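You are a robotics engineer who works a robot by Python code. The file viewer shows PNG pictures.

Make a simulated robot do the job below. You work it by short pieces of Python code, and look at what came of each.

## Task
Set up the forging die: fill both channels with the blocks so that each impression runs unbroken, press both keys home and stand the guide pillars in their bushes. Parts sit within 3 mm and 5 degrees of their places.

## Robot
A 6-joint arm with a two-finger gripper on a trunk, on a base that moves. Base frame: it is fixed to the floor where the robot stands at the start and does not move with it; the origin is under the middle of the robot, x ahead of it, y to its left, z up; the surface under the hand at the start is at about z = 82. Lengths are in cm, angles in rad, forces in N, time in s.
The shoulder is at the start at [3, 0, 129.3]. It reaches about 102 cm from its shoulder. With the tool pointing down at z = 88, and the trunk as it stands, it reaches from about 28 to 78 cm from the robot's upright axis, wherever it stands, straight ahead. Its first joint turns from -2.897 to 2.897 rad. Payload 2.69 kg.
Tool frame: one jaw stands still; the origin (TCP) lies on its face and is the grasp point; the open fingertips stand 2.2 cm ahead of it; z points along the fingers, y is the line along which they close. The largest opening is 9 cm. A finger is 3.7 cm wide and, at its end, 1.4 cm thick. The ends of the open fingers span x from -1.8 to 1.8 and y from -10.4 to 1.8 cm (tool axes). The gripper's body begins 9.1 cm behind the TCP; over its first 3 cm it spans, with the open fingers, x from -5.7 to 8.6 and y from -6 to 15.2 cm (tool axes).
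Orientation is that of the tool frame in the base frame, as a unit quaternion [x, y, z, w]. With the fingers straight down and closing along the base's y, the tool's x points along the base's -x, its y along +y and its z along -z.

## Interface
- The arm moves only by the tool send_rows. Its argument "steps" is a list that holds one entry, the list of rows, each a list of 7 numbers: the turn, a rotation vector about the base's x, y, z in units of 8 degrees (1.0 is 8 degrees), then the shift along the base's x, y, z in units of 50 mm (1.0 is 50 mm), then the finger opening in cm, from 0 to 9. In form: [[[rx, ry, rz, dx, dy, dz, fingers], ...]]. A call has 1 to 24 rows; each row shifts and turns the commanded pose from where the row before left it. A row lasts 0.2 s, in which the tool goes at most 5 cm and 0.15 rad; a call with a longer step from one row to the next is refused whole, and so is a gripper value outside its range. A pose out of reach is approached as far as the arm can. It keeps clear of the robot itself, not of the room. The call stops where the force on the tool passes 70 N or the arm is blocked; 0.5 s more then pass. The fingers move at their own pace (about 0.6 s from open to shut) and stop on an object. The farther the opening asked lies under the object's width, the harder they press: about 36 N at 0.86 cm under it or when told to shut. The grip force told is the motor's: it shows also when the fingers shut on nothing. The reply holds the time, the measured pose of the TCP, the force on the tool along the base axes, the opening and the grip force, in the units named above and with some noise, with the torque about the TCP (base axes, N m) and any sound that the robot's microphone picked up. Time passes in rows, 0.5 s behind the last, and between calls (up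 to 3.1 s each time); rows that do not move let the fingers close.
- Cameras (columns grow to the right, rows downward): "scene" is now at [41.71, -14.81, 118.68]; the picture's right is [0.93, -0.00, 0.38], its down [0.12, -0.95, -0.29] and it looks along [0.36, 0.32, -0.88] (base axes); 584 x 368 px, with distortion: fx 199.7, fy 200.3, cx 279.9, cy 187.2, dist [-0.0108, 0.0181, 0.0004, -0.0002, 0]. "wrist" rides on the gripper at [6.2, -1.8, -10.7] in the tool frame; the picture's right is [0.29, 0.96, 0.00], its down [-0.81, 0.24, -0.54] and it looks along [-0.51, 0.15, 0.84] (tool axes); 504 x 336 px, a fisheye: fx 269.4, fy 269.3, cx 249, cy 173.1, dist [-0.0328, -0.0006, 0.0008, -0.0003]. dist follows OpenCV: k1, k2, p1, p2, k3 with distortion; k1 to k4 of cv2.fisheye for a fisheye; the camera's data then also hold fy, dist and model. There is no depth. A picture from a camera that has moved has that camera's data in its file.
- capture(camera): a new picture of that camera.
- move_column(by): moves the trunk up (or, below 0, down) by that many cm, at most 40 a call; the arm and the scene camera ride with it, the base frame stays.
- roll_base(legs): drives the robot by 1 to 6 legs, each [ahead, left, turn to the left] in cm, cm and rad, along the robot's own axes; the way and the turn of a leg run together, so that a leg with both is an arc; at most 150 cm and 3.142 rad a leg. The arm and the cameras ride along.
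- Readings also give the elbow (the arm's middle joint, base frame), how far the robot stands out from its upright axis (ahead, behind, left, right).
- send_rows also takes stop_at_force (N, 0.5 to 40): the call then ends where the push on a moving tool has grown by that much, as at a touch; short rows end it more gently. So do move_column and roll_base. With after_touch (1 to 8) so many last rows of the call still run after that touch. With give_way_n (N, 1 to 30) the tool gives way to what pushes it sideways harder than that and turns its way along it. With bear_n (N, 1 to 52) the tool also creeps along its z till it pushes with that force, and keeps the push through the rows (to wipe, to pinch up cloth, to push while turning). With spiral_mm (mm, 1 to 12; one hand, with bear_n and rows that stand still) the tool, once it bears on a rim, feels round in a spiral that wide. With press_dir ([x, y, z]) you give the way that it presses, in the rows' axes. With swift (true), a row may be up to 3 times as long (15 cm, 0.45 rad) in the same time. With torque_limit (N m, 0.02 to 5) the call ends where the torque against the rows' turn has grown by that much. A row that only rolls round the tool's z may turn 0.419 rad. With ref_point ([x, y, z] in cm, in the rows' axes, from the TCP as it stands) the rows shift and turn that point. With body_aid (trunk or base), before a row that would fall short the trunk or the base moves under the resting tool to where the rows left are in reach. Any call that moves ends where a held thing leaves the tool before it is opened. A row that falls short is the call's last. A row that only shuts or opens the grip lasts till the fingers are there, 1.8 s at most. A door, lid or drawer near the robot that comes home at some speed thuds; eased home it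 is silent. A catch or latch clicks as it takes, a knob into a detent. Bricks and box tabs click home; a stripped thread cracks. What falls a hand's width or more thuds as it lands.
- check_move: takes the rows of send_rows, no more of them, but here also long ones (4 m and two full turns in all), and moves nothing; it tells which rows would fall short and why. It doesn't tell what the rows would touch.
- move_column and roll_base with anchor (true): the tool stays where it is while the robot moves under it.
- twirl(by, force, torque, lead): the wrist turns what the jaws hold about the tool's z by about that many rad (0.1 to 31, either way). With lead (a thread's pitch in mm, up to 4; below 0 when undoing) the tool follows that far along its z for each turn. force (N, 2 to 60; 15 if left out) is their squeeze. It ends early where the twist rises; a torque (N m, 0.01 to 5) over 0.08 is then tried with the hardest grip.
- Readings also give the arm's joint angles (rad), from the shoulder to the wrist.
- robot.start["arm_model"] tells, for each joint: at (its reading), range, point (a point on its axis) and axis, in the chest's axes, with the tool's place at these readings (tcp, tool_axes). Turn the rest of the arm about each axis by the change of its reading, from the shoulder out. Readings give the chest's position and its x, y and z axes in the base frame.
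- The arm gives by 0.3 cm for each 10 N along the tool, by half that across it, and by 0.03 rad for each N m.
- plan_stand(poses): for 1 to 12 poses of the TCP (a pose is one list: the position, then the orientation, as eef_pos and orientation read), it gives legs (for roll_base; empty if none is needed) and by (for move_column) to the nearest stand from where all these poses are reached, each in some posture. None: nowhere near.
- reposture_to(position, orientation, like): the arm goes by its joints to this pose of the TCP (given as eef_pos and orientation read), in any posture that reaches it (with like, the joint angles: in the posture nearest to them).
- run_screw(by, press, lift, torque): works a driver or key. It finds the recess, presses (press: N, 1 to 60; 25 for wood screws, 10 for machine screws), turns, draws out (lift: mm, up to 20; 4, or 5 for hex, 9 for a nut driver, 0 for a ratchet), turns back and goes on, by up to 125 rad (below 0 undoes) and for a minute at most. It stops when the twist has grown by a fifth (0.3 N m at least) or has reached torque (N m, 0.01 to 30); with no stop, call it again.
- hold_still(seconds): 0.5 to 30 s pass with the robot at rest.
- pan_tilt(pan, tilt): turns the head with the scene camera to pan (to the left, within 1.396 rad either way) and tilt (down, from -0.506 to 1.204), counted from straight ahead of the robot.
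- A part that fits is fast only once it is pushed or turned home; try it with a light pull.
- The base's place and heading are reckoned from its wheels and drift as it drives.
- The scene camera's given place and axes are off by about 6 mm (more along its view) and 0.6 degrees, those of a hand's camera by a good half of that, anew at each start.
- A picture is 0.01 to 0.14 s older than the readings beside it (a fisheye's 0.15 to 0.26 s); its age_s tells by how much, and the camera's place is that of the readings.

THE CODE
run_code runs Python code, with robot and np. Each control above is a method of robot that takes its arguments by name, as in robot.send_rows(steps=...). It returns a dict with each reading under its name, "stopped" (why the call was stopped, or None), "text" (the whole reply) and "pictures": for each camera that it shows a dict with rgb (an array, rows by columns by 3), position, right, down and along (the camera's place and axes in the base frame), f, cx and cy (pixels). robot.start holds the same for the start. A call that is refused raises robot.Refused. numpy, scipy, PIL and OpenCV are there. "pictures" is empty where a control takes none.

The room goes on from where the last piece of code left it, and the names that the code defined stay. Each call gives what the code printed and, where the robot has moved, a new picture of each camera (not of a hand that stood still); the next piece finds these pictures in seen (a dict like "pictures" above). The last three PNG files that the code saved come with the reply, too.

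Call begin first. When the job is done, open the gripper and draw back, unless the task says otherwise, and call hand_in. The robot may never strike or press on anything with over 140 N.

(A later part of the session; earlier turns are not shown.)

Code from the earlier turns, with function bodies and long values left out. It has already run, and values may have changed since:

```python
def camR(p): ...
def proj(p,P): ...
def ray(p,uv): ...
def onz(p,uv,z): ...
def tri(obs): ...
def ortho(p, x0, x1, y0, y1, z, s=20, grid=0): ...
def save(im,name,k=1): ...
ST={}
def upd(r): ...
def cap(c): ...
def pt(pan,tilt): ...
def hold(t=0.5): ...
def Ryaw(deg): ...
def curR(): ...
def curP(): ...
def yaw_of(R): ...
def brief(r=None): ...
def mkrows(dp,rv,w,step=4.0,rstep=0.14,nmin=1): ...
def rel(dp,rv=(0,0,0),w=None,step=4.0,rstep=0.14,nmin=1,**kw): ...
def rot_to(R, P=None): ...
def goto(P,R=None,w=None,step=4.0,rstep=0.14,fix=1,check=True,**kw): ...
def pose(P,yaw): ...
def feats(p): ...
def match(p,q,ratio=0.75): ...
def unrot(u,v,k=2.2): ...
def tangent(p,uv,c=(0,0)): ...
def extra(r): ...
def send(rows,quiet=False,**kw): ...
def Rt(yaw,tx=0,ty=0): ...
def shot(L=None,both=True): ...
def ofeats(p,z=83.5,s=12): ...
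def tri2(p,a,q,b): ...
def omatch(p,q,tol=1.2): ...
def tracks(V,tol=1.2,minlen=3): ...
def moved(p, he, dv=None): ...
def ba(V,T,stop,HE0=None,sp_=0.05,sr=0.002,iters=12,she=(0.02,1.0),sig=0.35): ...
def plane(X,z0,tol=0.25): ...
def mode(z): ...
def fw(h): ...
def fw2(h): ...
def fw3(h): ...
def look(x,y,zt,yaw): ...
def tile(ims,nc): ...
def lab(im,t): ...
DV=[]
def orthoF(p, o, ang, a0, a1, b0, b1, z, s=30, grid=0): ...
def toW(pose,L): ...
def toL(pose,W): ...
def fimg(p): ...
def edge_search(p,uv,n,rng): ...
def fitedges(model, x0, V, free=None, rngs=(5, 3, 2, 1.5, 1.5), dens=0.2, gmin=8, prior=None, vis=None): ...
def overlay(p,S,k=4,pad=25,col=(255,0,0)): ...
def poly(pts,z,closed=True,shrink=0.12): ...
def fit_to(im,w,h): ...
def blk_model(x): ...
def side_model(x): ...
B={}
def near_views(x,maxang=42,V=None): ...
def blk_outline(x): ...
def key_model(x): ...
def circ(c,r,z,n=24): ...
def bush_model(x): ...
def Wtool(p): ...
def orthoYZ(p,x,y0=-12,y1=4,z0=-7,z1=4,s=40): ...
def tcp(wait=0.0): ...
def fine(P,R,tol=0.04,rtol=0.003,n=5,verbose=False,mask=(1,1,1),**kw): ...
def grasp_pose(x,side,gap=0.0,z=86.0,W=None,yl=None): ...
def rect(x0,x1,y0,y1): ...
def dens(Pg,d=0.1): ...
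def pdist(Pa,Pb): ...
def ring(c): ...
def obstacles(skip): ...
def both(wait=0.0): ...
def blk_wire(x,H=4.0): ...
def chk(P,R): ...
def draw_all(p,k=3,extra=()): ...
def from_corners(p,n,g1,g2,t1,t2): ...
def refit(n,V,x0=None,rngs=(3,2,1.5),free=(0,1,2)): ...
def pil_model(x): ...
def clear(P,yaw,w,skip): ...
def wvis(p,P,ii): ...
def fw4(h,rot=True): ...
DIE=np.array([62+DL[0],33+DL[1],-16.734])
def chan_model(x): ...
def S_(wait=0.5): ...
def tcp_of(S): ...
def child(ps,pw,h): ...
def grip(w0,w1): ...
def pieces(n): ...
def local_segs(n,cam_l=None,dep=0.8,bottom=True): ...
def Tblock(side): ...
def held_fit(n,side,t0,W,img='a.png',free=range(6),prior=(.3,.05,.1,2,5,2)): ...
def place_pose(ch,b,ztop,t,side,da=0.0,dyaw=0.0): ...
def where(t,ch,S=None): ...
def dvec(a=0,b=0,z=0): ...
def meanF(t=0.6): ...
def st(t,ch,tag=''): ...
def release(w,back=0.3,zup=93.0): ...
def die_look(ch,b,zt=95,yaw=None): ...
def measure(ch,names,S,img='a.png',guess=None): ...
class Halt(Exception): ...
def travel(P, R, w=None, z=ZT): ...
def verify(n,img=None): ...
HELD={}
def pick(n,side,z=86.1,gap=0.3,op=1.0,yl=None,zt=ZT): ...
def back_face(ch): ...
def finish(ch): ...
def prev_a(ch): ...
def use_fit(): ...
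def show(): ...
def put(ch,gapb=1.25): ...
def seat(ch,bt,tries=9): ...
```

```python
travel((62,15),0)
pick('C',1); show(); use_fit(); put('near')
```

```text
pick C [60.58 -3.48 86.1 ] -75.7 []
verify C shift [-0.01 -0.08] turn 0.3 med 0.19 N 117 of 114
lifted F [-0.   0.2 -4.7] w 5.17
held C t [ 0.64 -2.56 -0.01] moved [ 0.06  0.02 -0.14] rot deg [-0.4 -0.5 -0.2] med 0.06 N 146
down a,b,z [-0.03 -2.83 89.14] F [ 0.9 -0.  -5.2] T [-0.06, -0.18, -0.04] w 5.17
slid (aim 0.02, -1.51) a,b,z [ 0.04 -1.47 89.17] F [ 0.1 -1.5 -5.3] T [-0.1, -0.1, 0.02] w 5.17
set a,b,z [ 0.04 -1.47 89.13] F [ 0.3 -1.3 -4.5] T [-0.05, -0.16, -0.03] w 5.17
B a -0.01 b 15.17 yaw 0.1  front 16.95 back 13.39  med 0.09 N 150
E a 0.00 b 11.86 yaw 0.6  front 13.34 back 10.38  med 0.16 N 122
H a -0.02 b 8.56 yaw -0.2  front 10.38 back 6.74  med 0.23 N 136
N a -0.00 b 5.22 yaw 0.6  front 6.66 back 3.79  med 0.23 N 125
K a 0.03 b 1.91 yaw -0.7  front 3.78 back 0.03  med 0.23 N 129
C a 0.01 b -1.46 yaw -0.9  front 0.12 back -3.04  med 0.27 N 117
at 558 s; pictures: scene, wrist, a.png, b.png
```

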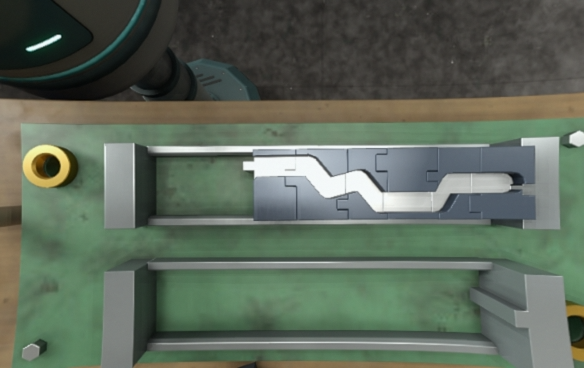

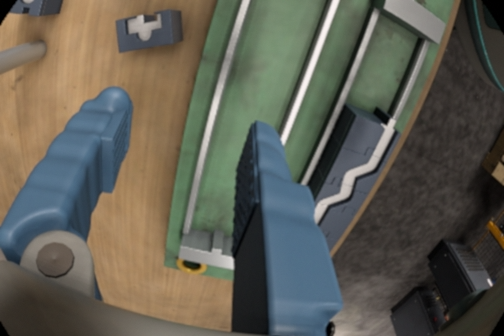

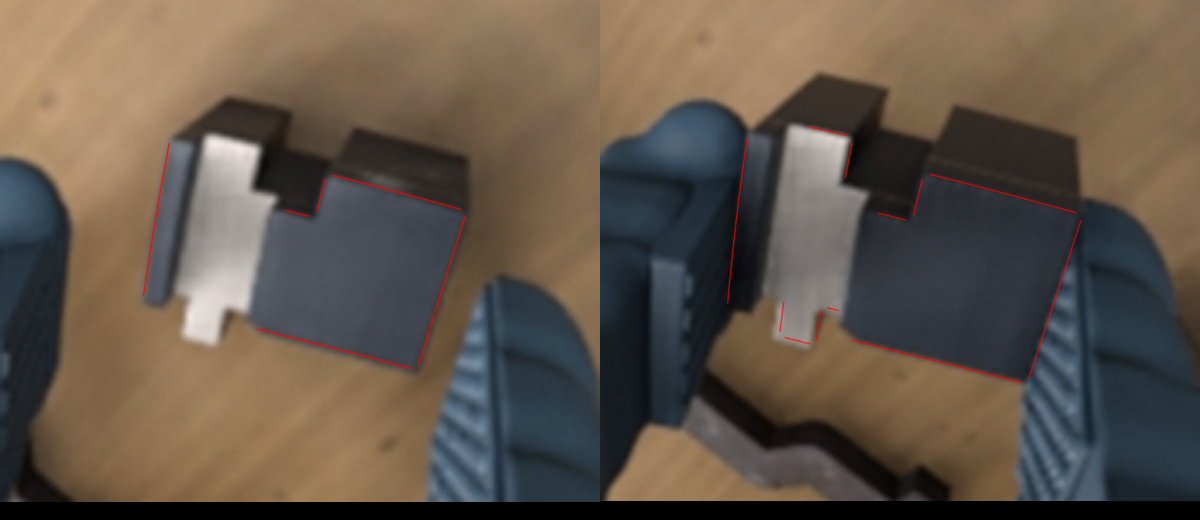

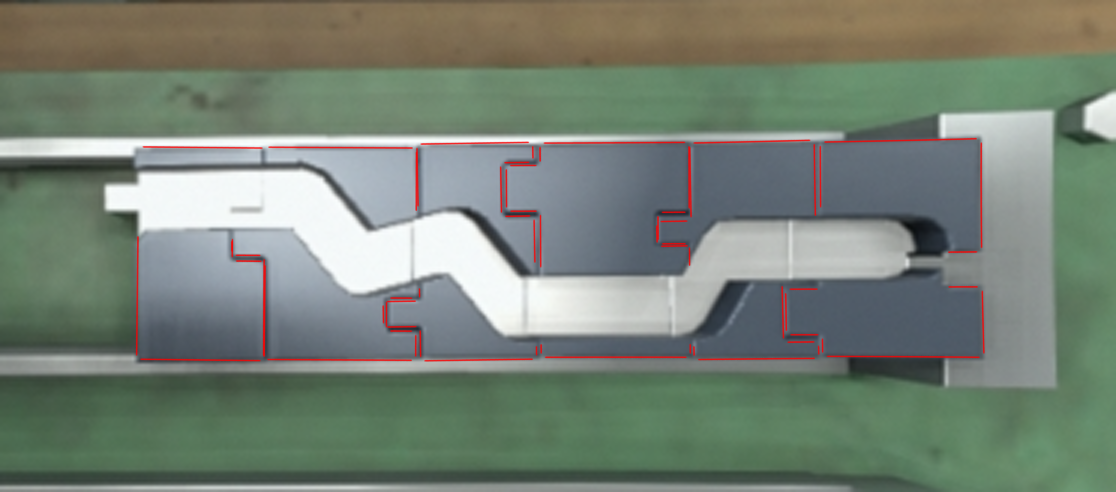

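```python
pick('I',1); show(); use_fit(); put('near')
```

```text
pick I [83.29  7.13 86.1 ] -247.7 []
verify I shift [0.04 0.  ] turn -0.6 med 0.26 N 111 of 110
lifted F [ 0.1 -0.  -5.6] w 5.17
held I t [ 0.38 -2.54  0.16] moved [ 0.03  0.04 -0.02] rot deg [0.5 0.4 0.2] med 0.14 N 140
down a,b,z [ 0.08 -6.05 89.31] F [ 0.5 -0.2 -5.1] T [-0.07, -0.13, 0.01] w 5.17
slid (aim -0.03, -4.85) a,b,z [ 0.   -4.89 89.19] F [ 0.8 -2.7 -6. ] T [-0.14, -0.12, -0.03] w 5.17
set a,b,z [-0.   -4.89 89.07] F [ 1.  -2.2 -6. ] T [-0.2, -0.16, -0.01] w 5.17
B a -0.01 b 15.14 yaw -0.3  front 16.92 back 13.37  med 0.17 N 150
E a 0.01 b 11.84 yaw 0.5  front 13.32 back 10.36  med 0.14 N 122
H a -0.03 b 8.55 yaw -0.1  front 10.37 back 6.73  med 0.17 N 136
N a -0.00 b 5.30 yaw 0.1  front 6.73 back 3.86  med 0.17 N 125
K a 0.01 b 1.92 yaw -0.6  front 3.79 back 0.05  med 0.28 N 129
C a 0.03 b -1.53 yaw 0.1  front 0.05 back -3.11  med 0.51 N 117
I a 0.03 b -4.86 yaw -0.1  front -3.09 back -6.62  med 0.09 N 113
at 608 s; pictures: scene, wrist, a.png, b.png
```

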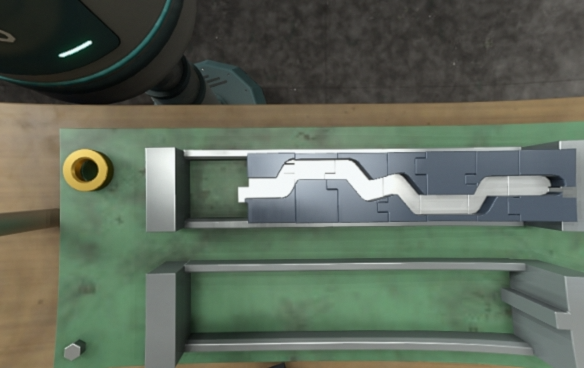

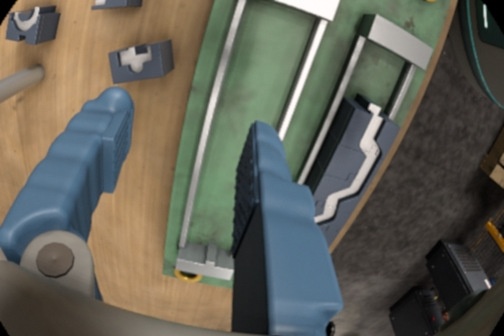

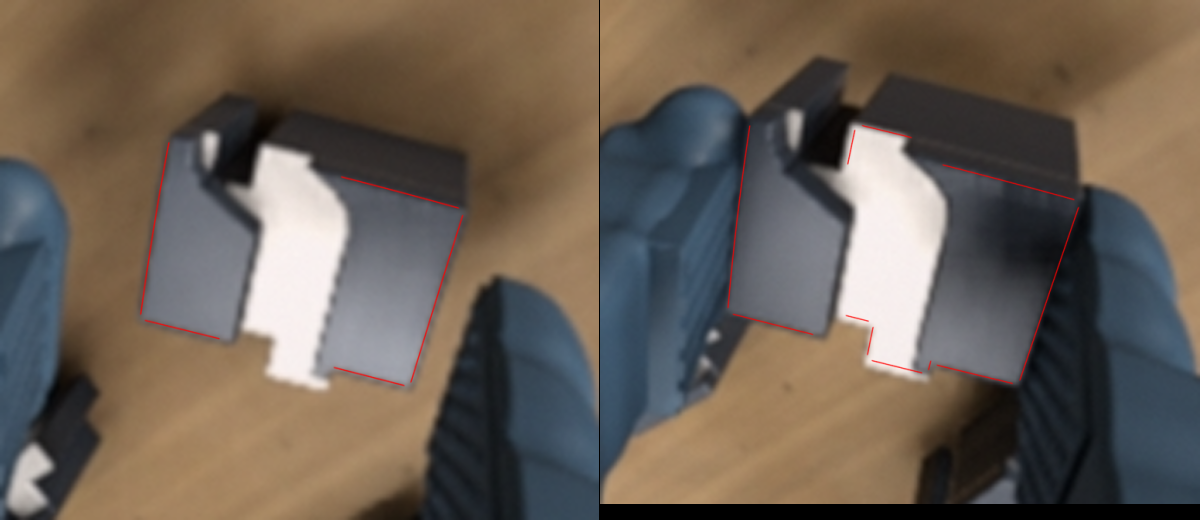

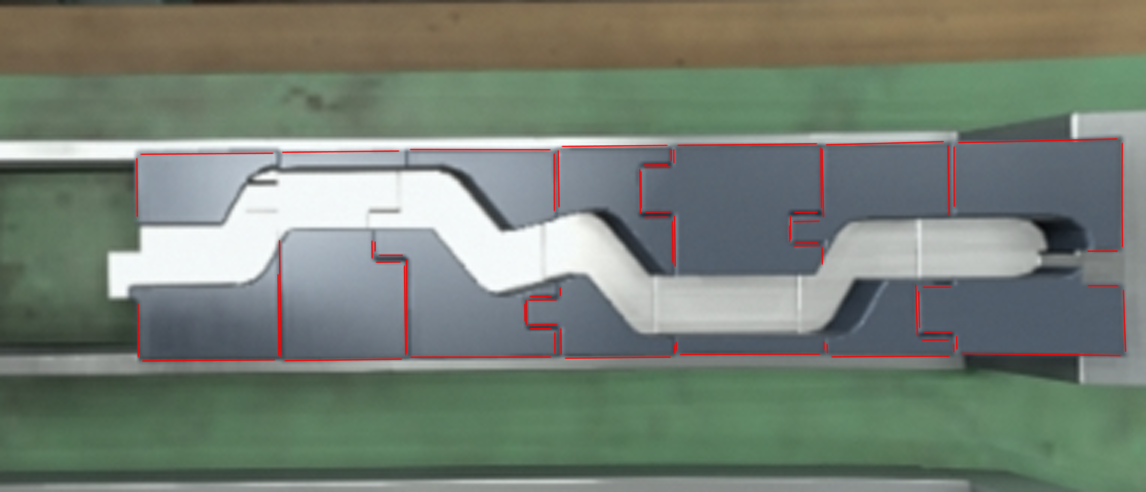

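```python
def plate_model(x): return toW(DIE,poly([(x[0],x[2]),(x[1],x[2]),(x[1],x[3]),(x[0],x[3])],85.0))
xp,med,N=fitedges(plate_model,[-11.1,10.7,-24.5,26.4],DV,rngs=(4,2,1.5)); print(xp,med,N)
P,yw=grasp_pose(B['F'],1,0.22,86.35)
for th in (1.4,1.8): print(th,toL(DIE,toW((P[0],P[1],yw+180),rect(-1.85,1.85,-th,0)))[:,0]-xp[1])
print(clear(P,yw,6.2,'F'))
```

```text
[-11.1906  10.674  -24.6053  26.3099] 0.1445065227531129 3159
1.4 [0.7966 1.9511 3.2812 2.1267]
1.8 [0.4165 1.5711 3.2812 2.1267]
[('fixed', 'die', 0.4)]
at 608 s; pictures: none, as the robot has not moved
```

```python
pick('F',1,z=86.3,gap=0.25); show(); use_fit(); put('near',gapb=1.15)
```

```text
pick F [73.35 24.24 86.3 ] -268.6 [('fixed', 'die', 0.4)]
verify F shift [-0.05 -0.1 ] turn -0.1 med 0.15 N 120 of 122
lifted F [-0.1  0.1 -4.3] w 5.14
held F t [ 0.57 -2.6   0.13] moved [ 0.05 -0.02 -0.18] rot deg [-0.1 -1.1  0. ] med 0.13 N 147
down a,b,z [-0.04 -9.29 89.34] F [ 0.6  0.1 -4.9] T [-0.08, -0.1, 0.02] w 5.14
slid (aim 0.03, -8.26) a,b,z [-0.01 -8.15 89.05] F [ 0.3 -3.6 -5.1] T [-0.09, -0.11, -0.03] w 5.14
set a,b,z [ 0.04 -8.16 89.01] F [-0.4 -1.7 -4.1] T [-0.06, -0.11, 0.04] w 5.14
B a -0.02 b 15.09 yaw -0.1  front 16.87 back 13.31  med 0.05 N 21
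E a -0.01 b 11.86 yaw 0.0  front 13.34 back 10.38  med 0.16 N 104
H a -0.02 b 8.52 yaw -0.5  front 10.34 back 6.70  med 0.22 N 136
N a -0.01 b 5.30 yaw 0.2  front 6.73 back 3.86  med 0.12 N 125
K a 0.01 b 1.99 yaw -1.0  front 3.86 back 0.12  med 0.35 N 129
C a 0.03 b -1.52 yaw -0.2  front 0.05 back -3.10  med 0.21 N 117
I a 0.03 b -4.84 yaw -0.3  front -3.07 back -6.60  med 0.17 N 113
F a -0.03 b -8.21 yaw -0.4  front -6.61 back -9.80  med 0.18 N 125
at 653 s; pictures: scene, wrist, a.png, b.png
```

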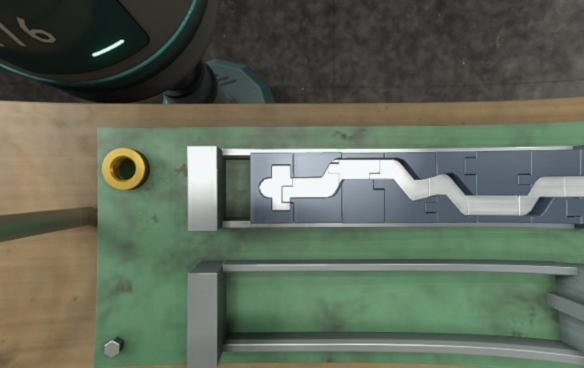

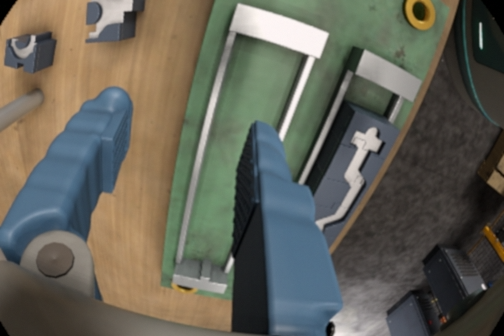

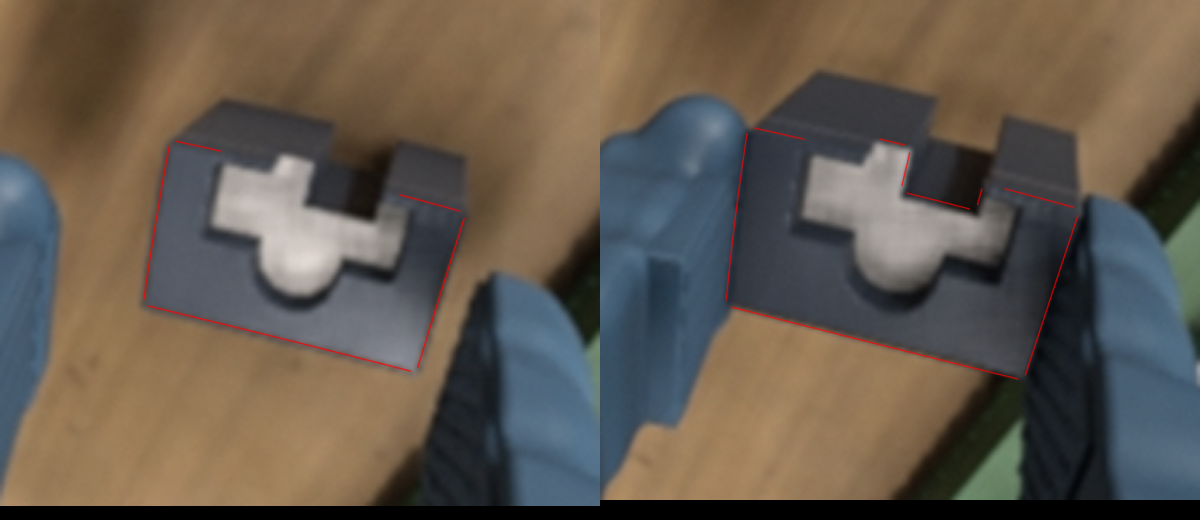

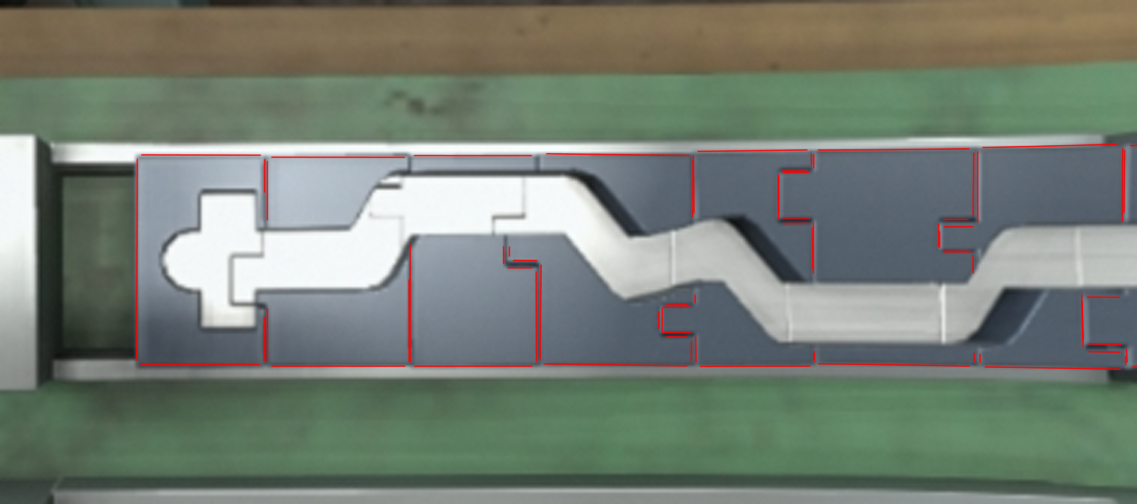

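```python
travel((70,20),0)
pick('J',1); show(); use_fit(); print(ST['joint angles'])
```

```text
pick J [93.21 14.87 86.1 ] -112.9 []
verify J shift [0.03 0.02] turn 0.2 med 0.15 N 139 of 136
lifted F [ 0.3  0.3 -5.5] w 5.74
held J t [ 0.48 -2.86  0.04] moved [ 0.03  0.02 -0.04] rot deg [ 0.3 -0.3 -0. ] med 0.15 N 187
[-0.066, 1.084, 0.0, 1.002, 0.0, 1.047, 2.039]
at 674 s; pictures: scene, wrist, a.png
```

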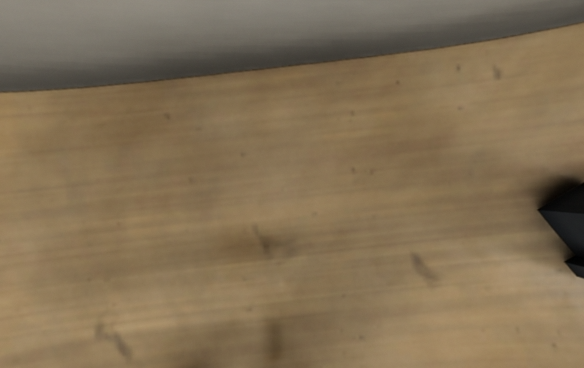

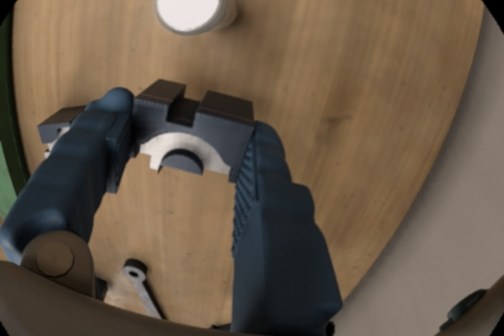

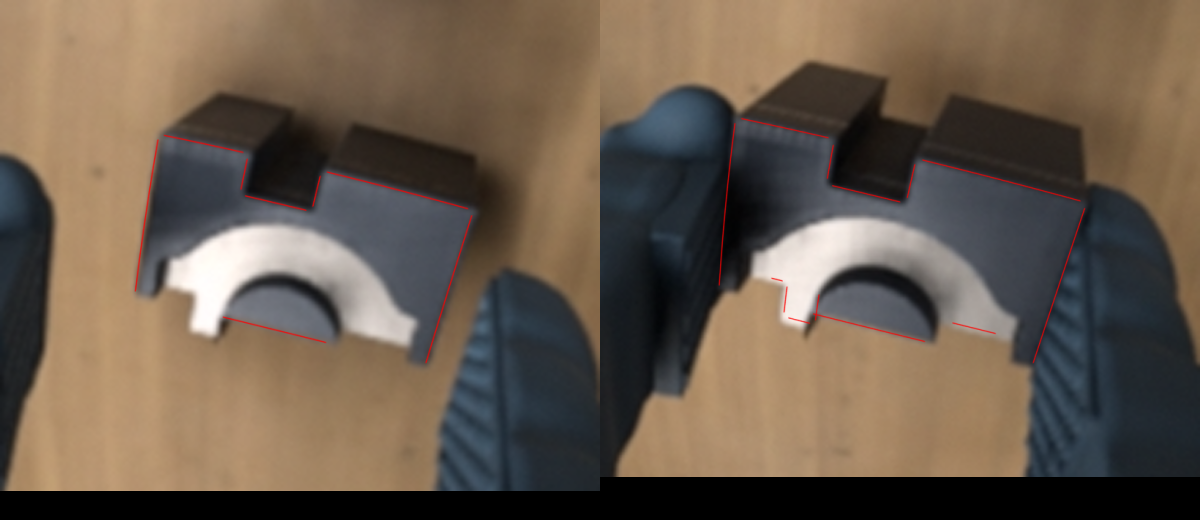

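```python
put('far')
```

```text
down a,b,z [-0.02 13.92 89.21] F [ 0.7 -0.4 -5.2] T [-0.06, -0.19, 0.0] w 5.74
slid (aim 0.00, 15.21) a,b,z [-0.03 14.42 89.11] F [ 3.2 -1.2 -4. ] T [-0.08, -0.22, -0.01] w 5.74
slid (aim 0.00, 15.21) a,b,z [-0.02 14.42 89.17] F [ 1.6 -1.9 -6.7] T [-0.12, -0.2, 0.05] w 5.74
slid (aim 0.00, 15.21) a,b,z [-0.01 14.42 89.21] F [ 1.6 -2.  -4.4] T [-0.09, -0.16, 0.05] w 5.74
slid (aim 0.06, 15.21) a,b,z [ 0.07 15.23 89.1 ] F [-0.5 -1.2 -6. ] T [-0.07, -0.12, 0.02] w 5.74
set a,b,z [ 0.07 15.23 89.06] F [-2.7 -1.8 -6.1] T [-0.12, -0.1, 0.02] w 5.74
J a -0.00 b 15.28 yaw 0.3  front 16.93 back 13.64  med 0.40 N 139
at 707 s; pictures: scene, wrist, b.png
```

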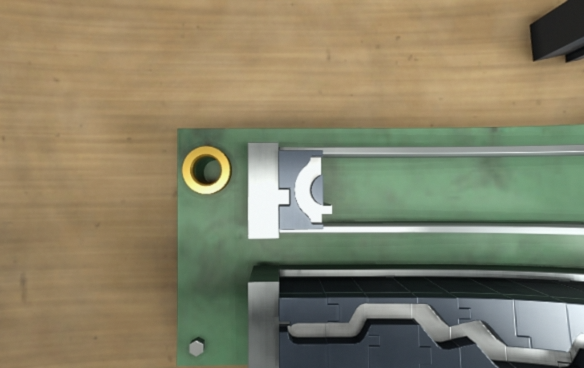

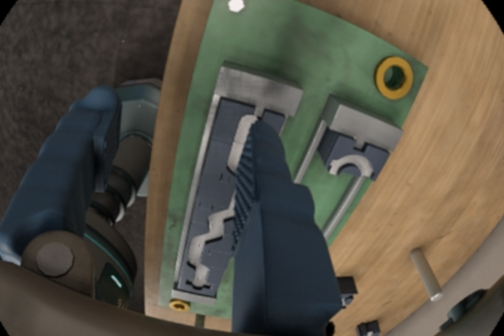

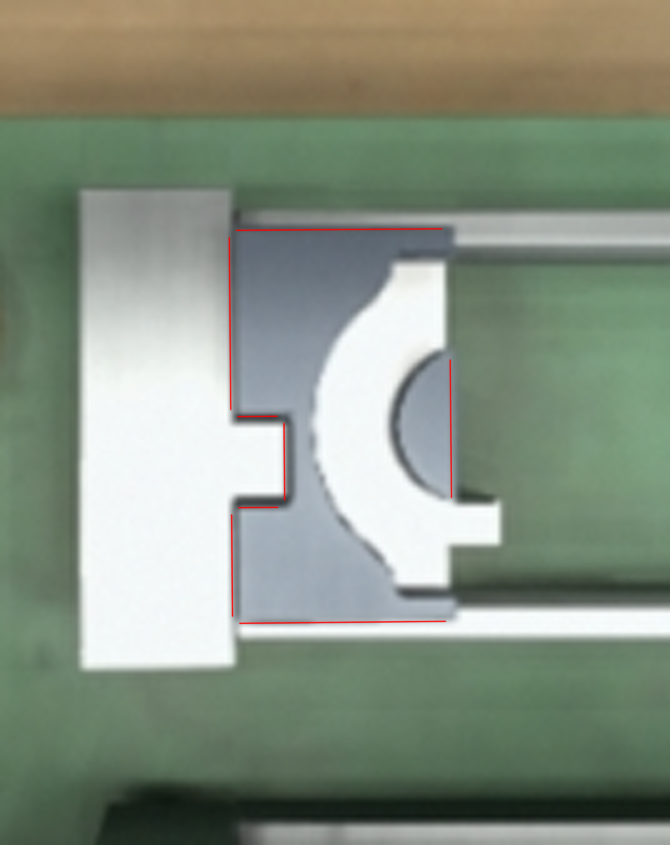

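```python
def use_fit():
    t=HELD['t'].copy(); t[0]=0.3*t[0]+0.7*HELD['fit'][0]; t[1]=-2.93 if B[HELD['n']][3]>5.5 else -2.63; HELD['t']=t
pick('G',-1); show(); use_fit(); put('far')
```

```text
pick G [78.23 18.23 86.1 ] -7.8 []
verify G shift [-0.03 -0.02] turn 0.1 med 0.16 N 121 of 118
lifted F [-0.1 -0.  -6.2] w 5.76
held G t [-0.23 -2.84 -0.02] moved [ 0.01  0.04 -0.11] rot deg [ 0.4 -0.9  0.2] med 0.10 N 155
down a,b,z [ 0.08 10.32 89.24] F [-0.5  0.1 -6.5] T [0.07, 0.25, 0.01] w 5.76
slid (aim 0.01, 11.71) a,b,z [-0.01 11.67 89.09] F [ 1.8 -1.8 -6.2] T [-0.05, 0.18, -0.04] w 5.76
set a,b,z [ 0.02 11.66 89.  ] F [-0.1 -0.8 -4.6] T [0.0, 0.24, 0.05] w 5.76
J a 0.00 b 15.30 yaw 0.0  front 16.94 back 13.65  med 0.20 N 139
G a -0.00 b 11.74 yaw 0.1  front 13.61 back 9.86  med 0.13 N 121
at 752 s; pictures: scene, wrist, a.png, b.png
```

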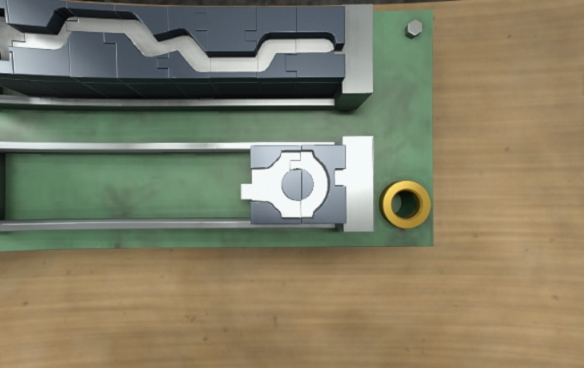

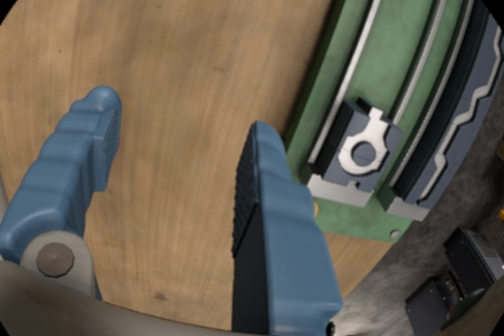

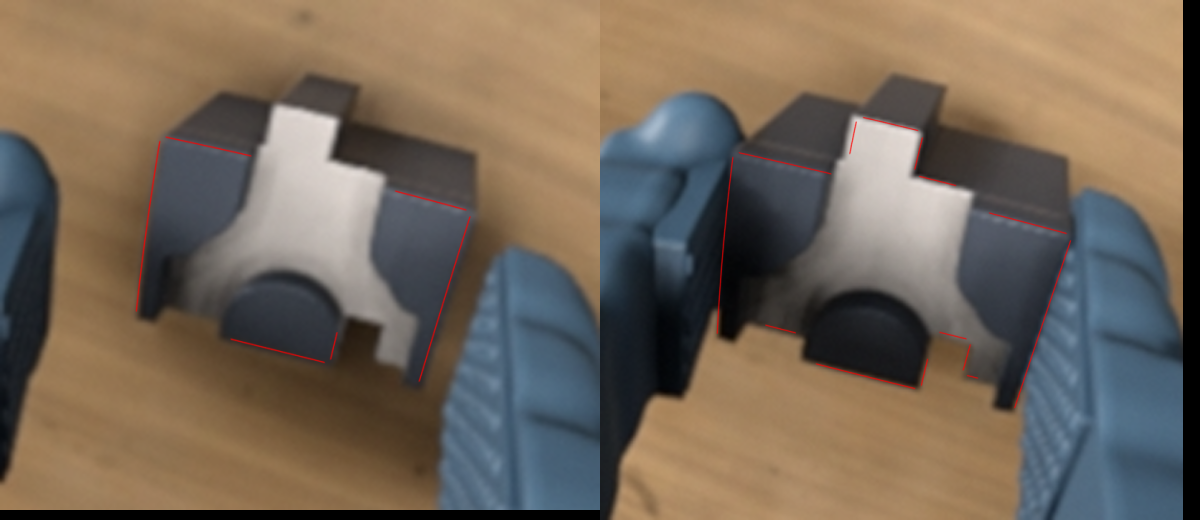

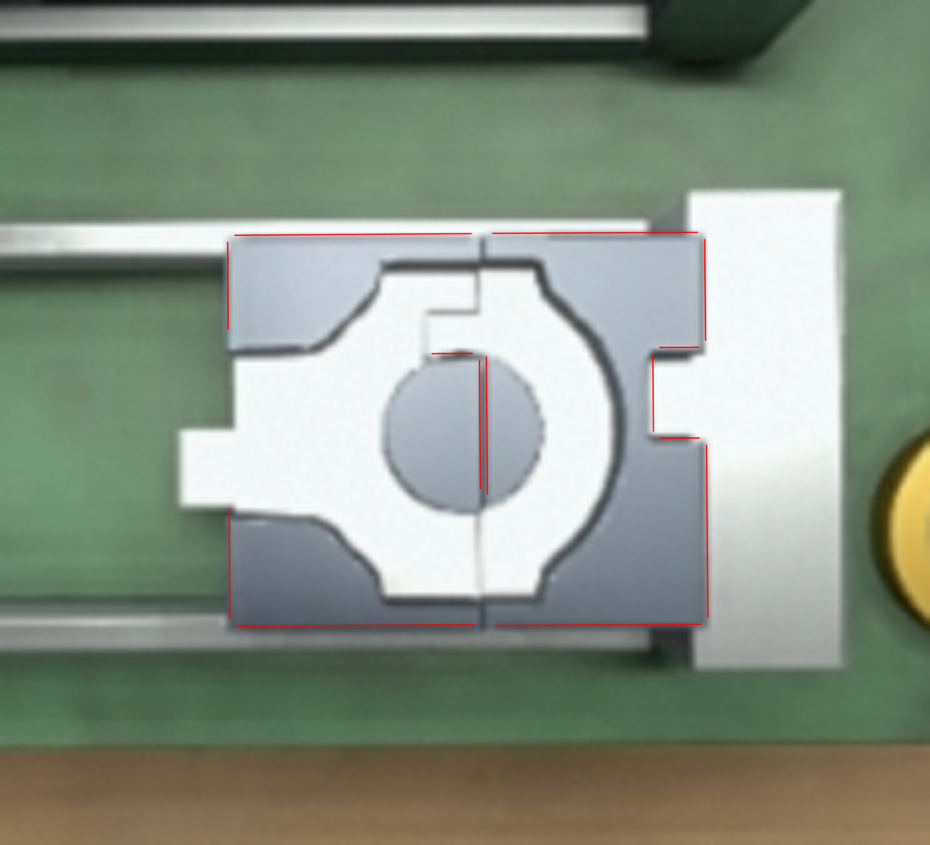

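```python
pick('P',1); show(); use_fit(); put('far')
```

```text
pick P [ 78.39 -30.31  86.1 ] -266.6 []
verify P shift [ 0.06 -0.01] turn 0.1 med 0.16 N 122 of 120
lifted F [ 0.  -0.1 -4.8] w 5.76
held P t [ 0.71 -2.89  0.02] moved [ 0.07 -0.01 -0.15] rot deg [-0.7 -0.3 -0.1] med 0.13 N 163
down a,b,z [-0.02  7.04 89.22] F [ 0.1 -0.1 -5.1] T [-0.05, -0.12, 0.02] w 5.76
slid (aim 0.00, 8.33) a,b,z [-0.09  7.58 89.1 ] F [ 1.  -1.9 -4.7] T [-0.11, -0.17, 0.03] w 5.76
slid (aim 0.00, 8.33) a,b,z [ 0.    8.39 89.16] F [ 0.4 -1.9 -5. ] T [-0.09, -0.14, 0.03] w 5.76
set a,b,z [ 0.03  8.4  89.03] F [ 0.  -1.1 -4.7] T [-0.04, -0.14, 0.0] w 5.76
J a -0.02 b 15.26 yaw -0.1  front 16.90 back 13.62  med 0.07 N 139
G a -0.03 b 11.69 yaw -1.3  front 13.57 back 9.82  med 0.30 N 121
P a 0.05 b 8.34 yaw -0.2  front 9.82 back 6.86  med 0.26 N 123
at 804 s; pictures: scene, wrist, a.png, b.png
```

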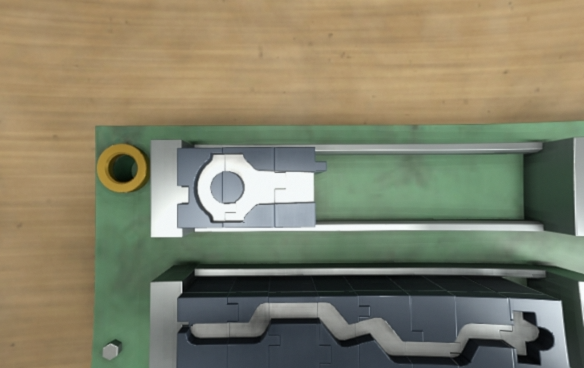

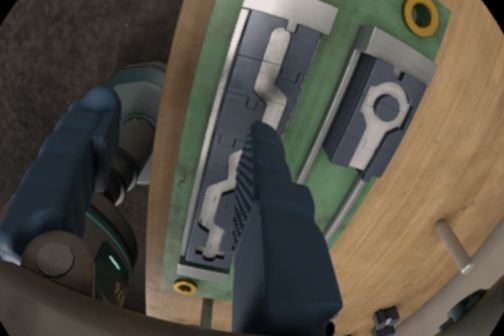

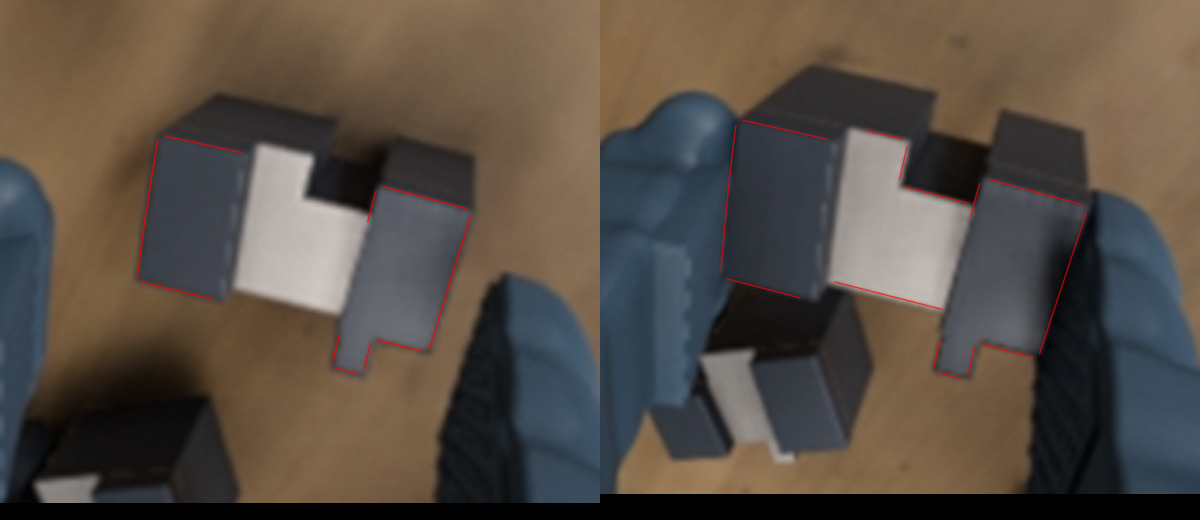

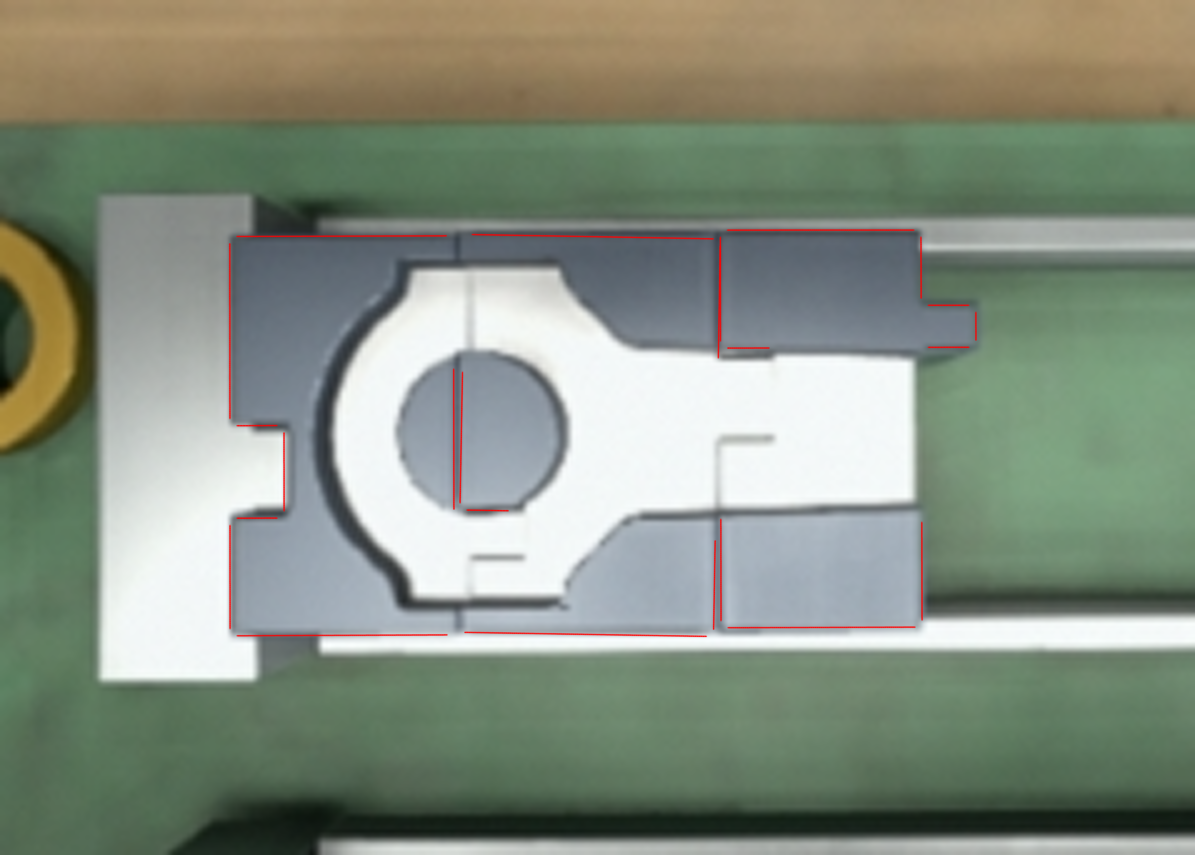

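```python
travel((60,5),-60)
pick('A',1); show(); use_fit(); rel((0,0,3),step=2); goto((44,-15,100),fix=0,step=2.5); travel((62,5),-60); put('far')
```

```text
pick A [ 40.27 -15.27  86.1 ] -34.0 []
verify A shift [ 0.03 -0.  ] turn -0.5 med 0.15 N 136 of 136
lifted F [ 0.2  0.2 -6.4] w 5.76
held A t [ 0.51 -2.88  0.04] moved [ 0.08 -0.   -0.08] rot deg [-1.3 -0.4 -0.4] med 0.11 N 169
down a,b,z [ 0.02  3.7  89.31] F [-0.4  0.1 -5.5] T [-0.06, -0.16, 0.04] w 5.76
slid (aim 0.04, 5.03) a,b,z [ 0.    5.14 89.16] F [-0.  -2.2 -6.8] T [-0.18, -0.09, 0.01] w 5.76
set a,b,z [ 0.02  5.13 89.04] F [ 0.  -1.4 -7. ] T [-0.14, -0.17, 0.0] w 5.76
J a -0.01 b 15.24 yaw 0.1  front 16.89 back 13.60  med 0.21 N 139
G a -0.01 b 11.73 yaw 0.1  front 13.61 back 9.86  med 0.14 N 121
P a -0.00 b 8.33 yaw 1.3  front 9.81 back 6.84  med 0.27 N 123
A a 0.01 b 5.08 yaw 0.0  front 6.85 back 3.30  med 0.21 N 139
at 853 s; pictures: scene, wrist, a.png, b.png
```

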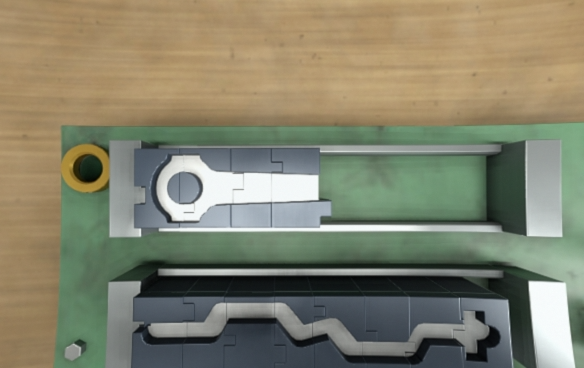

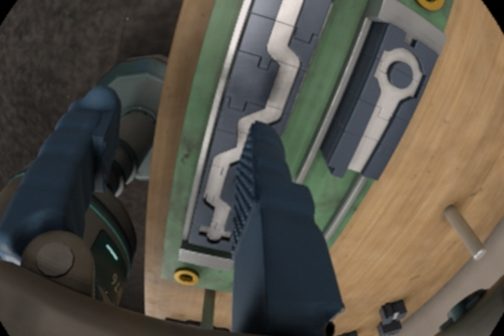

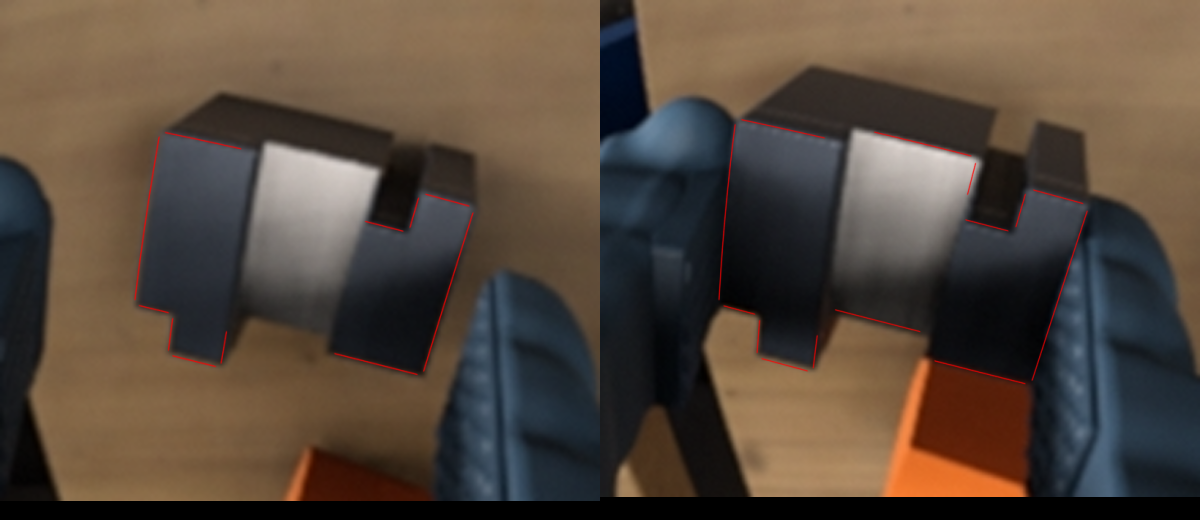

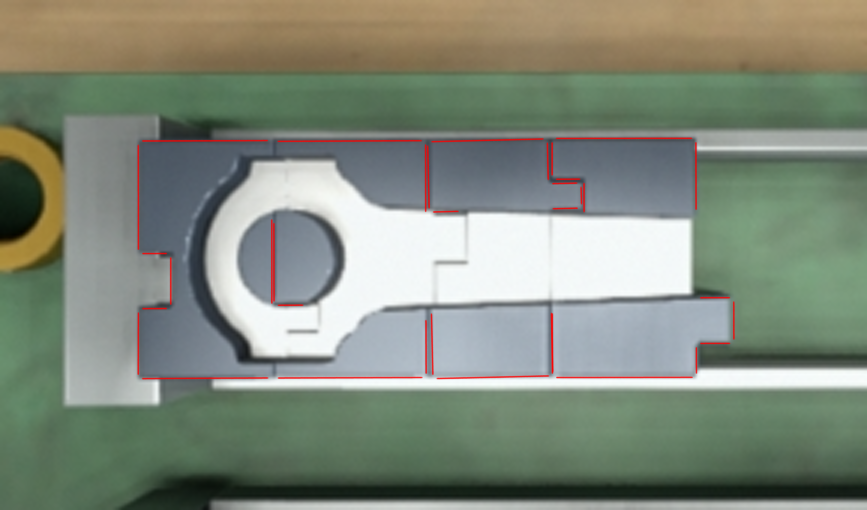

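```python
travel((70,10),-60)
pick('O',-1); show(); use_fit(); put('far')
```

```text
pick O [ 87.45 -20.06  86.1 ] -63.3 []
verify O shift [-0.14 -0.01] turn 0.1 med 0.19 N 127 of 124
lifted F [ 0.2  0.  -4.9] w 5.76
held O t [-0.5  -2.86  0.03] moved [ 0.06  0.02 -0.11] rot deg [ 1.8 -0.8  0.9] med 0.08 N 156
down a,b,z [-0.03  0.42 89.19] F [ 1.5  0.3 -4.8] T [0.0, 0.03, -0.02] w 5.76
slid (aim 0.01, 1.72) a,b,z [-0.    0.94 89.18] F [-0.5 -1.8 -4.7] T [0.01, 0.11, -0.02] w 5.76
slid (aim 0.01, 1.72) a,b,z [ 0.01  0.93 89.22] F [-0.6 -1.8 -5.5] T [0.0, 0.16, -0.01] w 5.76
slid (aim 0.01, 1.72) a,b,z [-0.04  1.75 89.16] F [ 2.3 -1.2 -5.4] T [-0.03, 0.08, -0.01] w 5.76
set a,b,z [-0.03  1.75 89.08] F [ 2.5 -1.1 -6. ] T [-0.02, 0.09, 0.0] w 5.76
J a 0.05 b 15.29 yaw -0.2  front 16.93 back 13.64  med 0.31 N 139
G a 0.06 b 11.72 yaw 1.8  front 13.60 back 9.85  med 0.52 N 121
P a 0.02 b 8.37 yaw 1.0  front 9.86 back 6.89  med 0.22 N 123
A a 0.02 b 5.14 yaw -0.1  front 6.91 back 3.37  med 0.15 N 139
O a -0.02 b 1.81 yaw 0.3  front 3.34 back 0.28  med 0.23 N 127
at 906 s; pictures: scene, wrist, a.png, b.png
```

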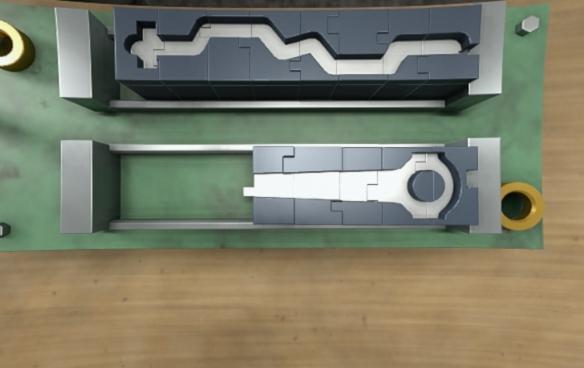

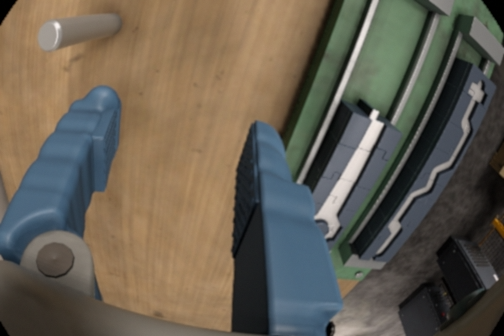

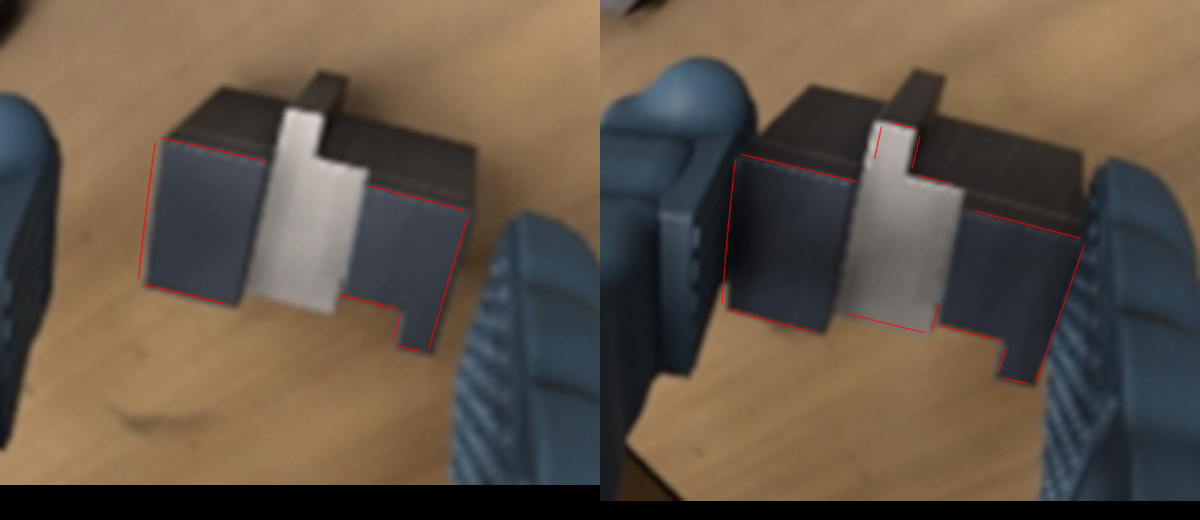

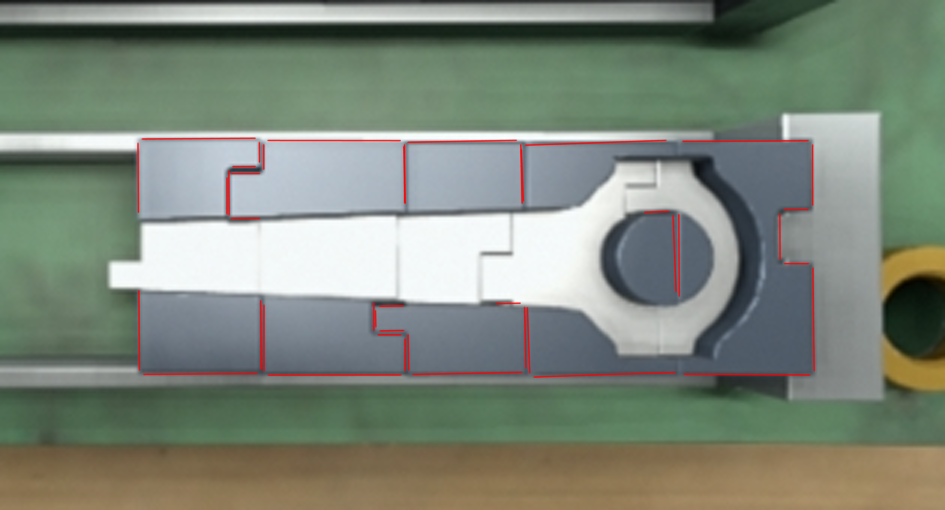

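```python
travel((75,10),70)
pick('L',1); show(); use_fit(); travel((75,10),0); put('far')
```

```text
pick L [89.24 -7.97 86.1 ] -258.7 []
verify L shift [-0.04 -0.04] turn 0.9 med 0.25 N 144 of 142
lifted F [-0.1  0.2 -6. ] w 5.75
held L t [ 0.4  -2.89 -0.  ] moved [ 0.06 -0.01 -0.17] rot deg [-0.6 -0.2  0. ] med 0.15 N 174
down a,b,z [-0.02 -2.69 89.4 ] F [-0.3 -0.2 -6.1] T [-0.1, -0.17, 0.01] w 5.75
slid (aim -0.01, -1.50) a,b,z [ 0.02 -1.43 89.14] F [ 0.7 -2.1 -5.9] T [-0.04, -0.13, 0.03] w 5.75
set a,b,z [-0.05 -1.43 89.02] F [ 0.3 -1.6 -5.4] T [-0.07, -0.16, 0.06] w 5.75
J a 0.04 b 15.28 yaw 0.0  front 16.92 back 13.64  med 0.26 N 139
G a 0.03 b 11.77 yaw 0.1  front 13.64 back 9.89  med 0.22 N 121
P a 0.04 b 8.43 yaw -0.6  front 9.91 back 6.94  med 0.19 N 123
A a 0.04 b 5.18 yaw -0.2  front 6.95 back 3.40  med 0.26 N 139
O a 0.05 b 1.74 yaw 0.5  front 3.27 back 0.21  med 0.17 N 127
L a 0.04 b -1.46 yaw 0.4  front 0.27 back -3.18  med 0.49 N 145
at 958 s; pictures: scene, wrist, a.png, b.png
```

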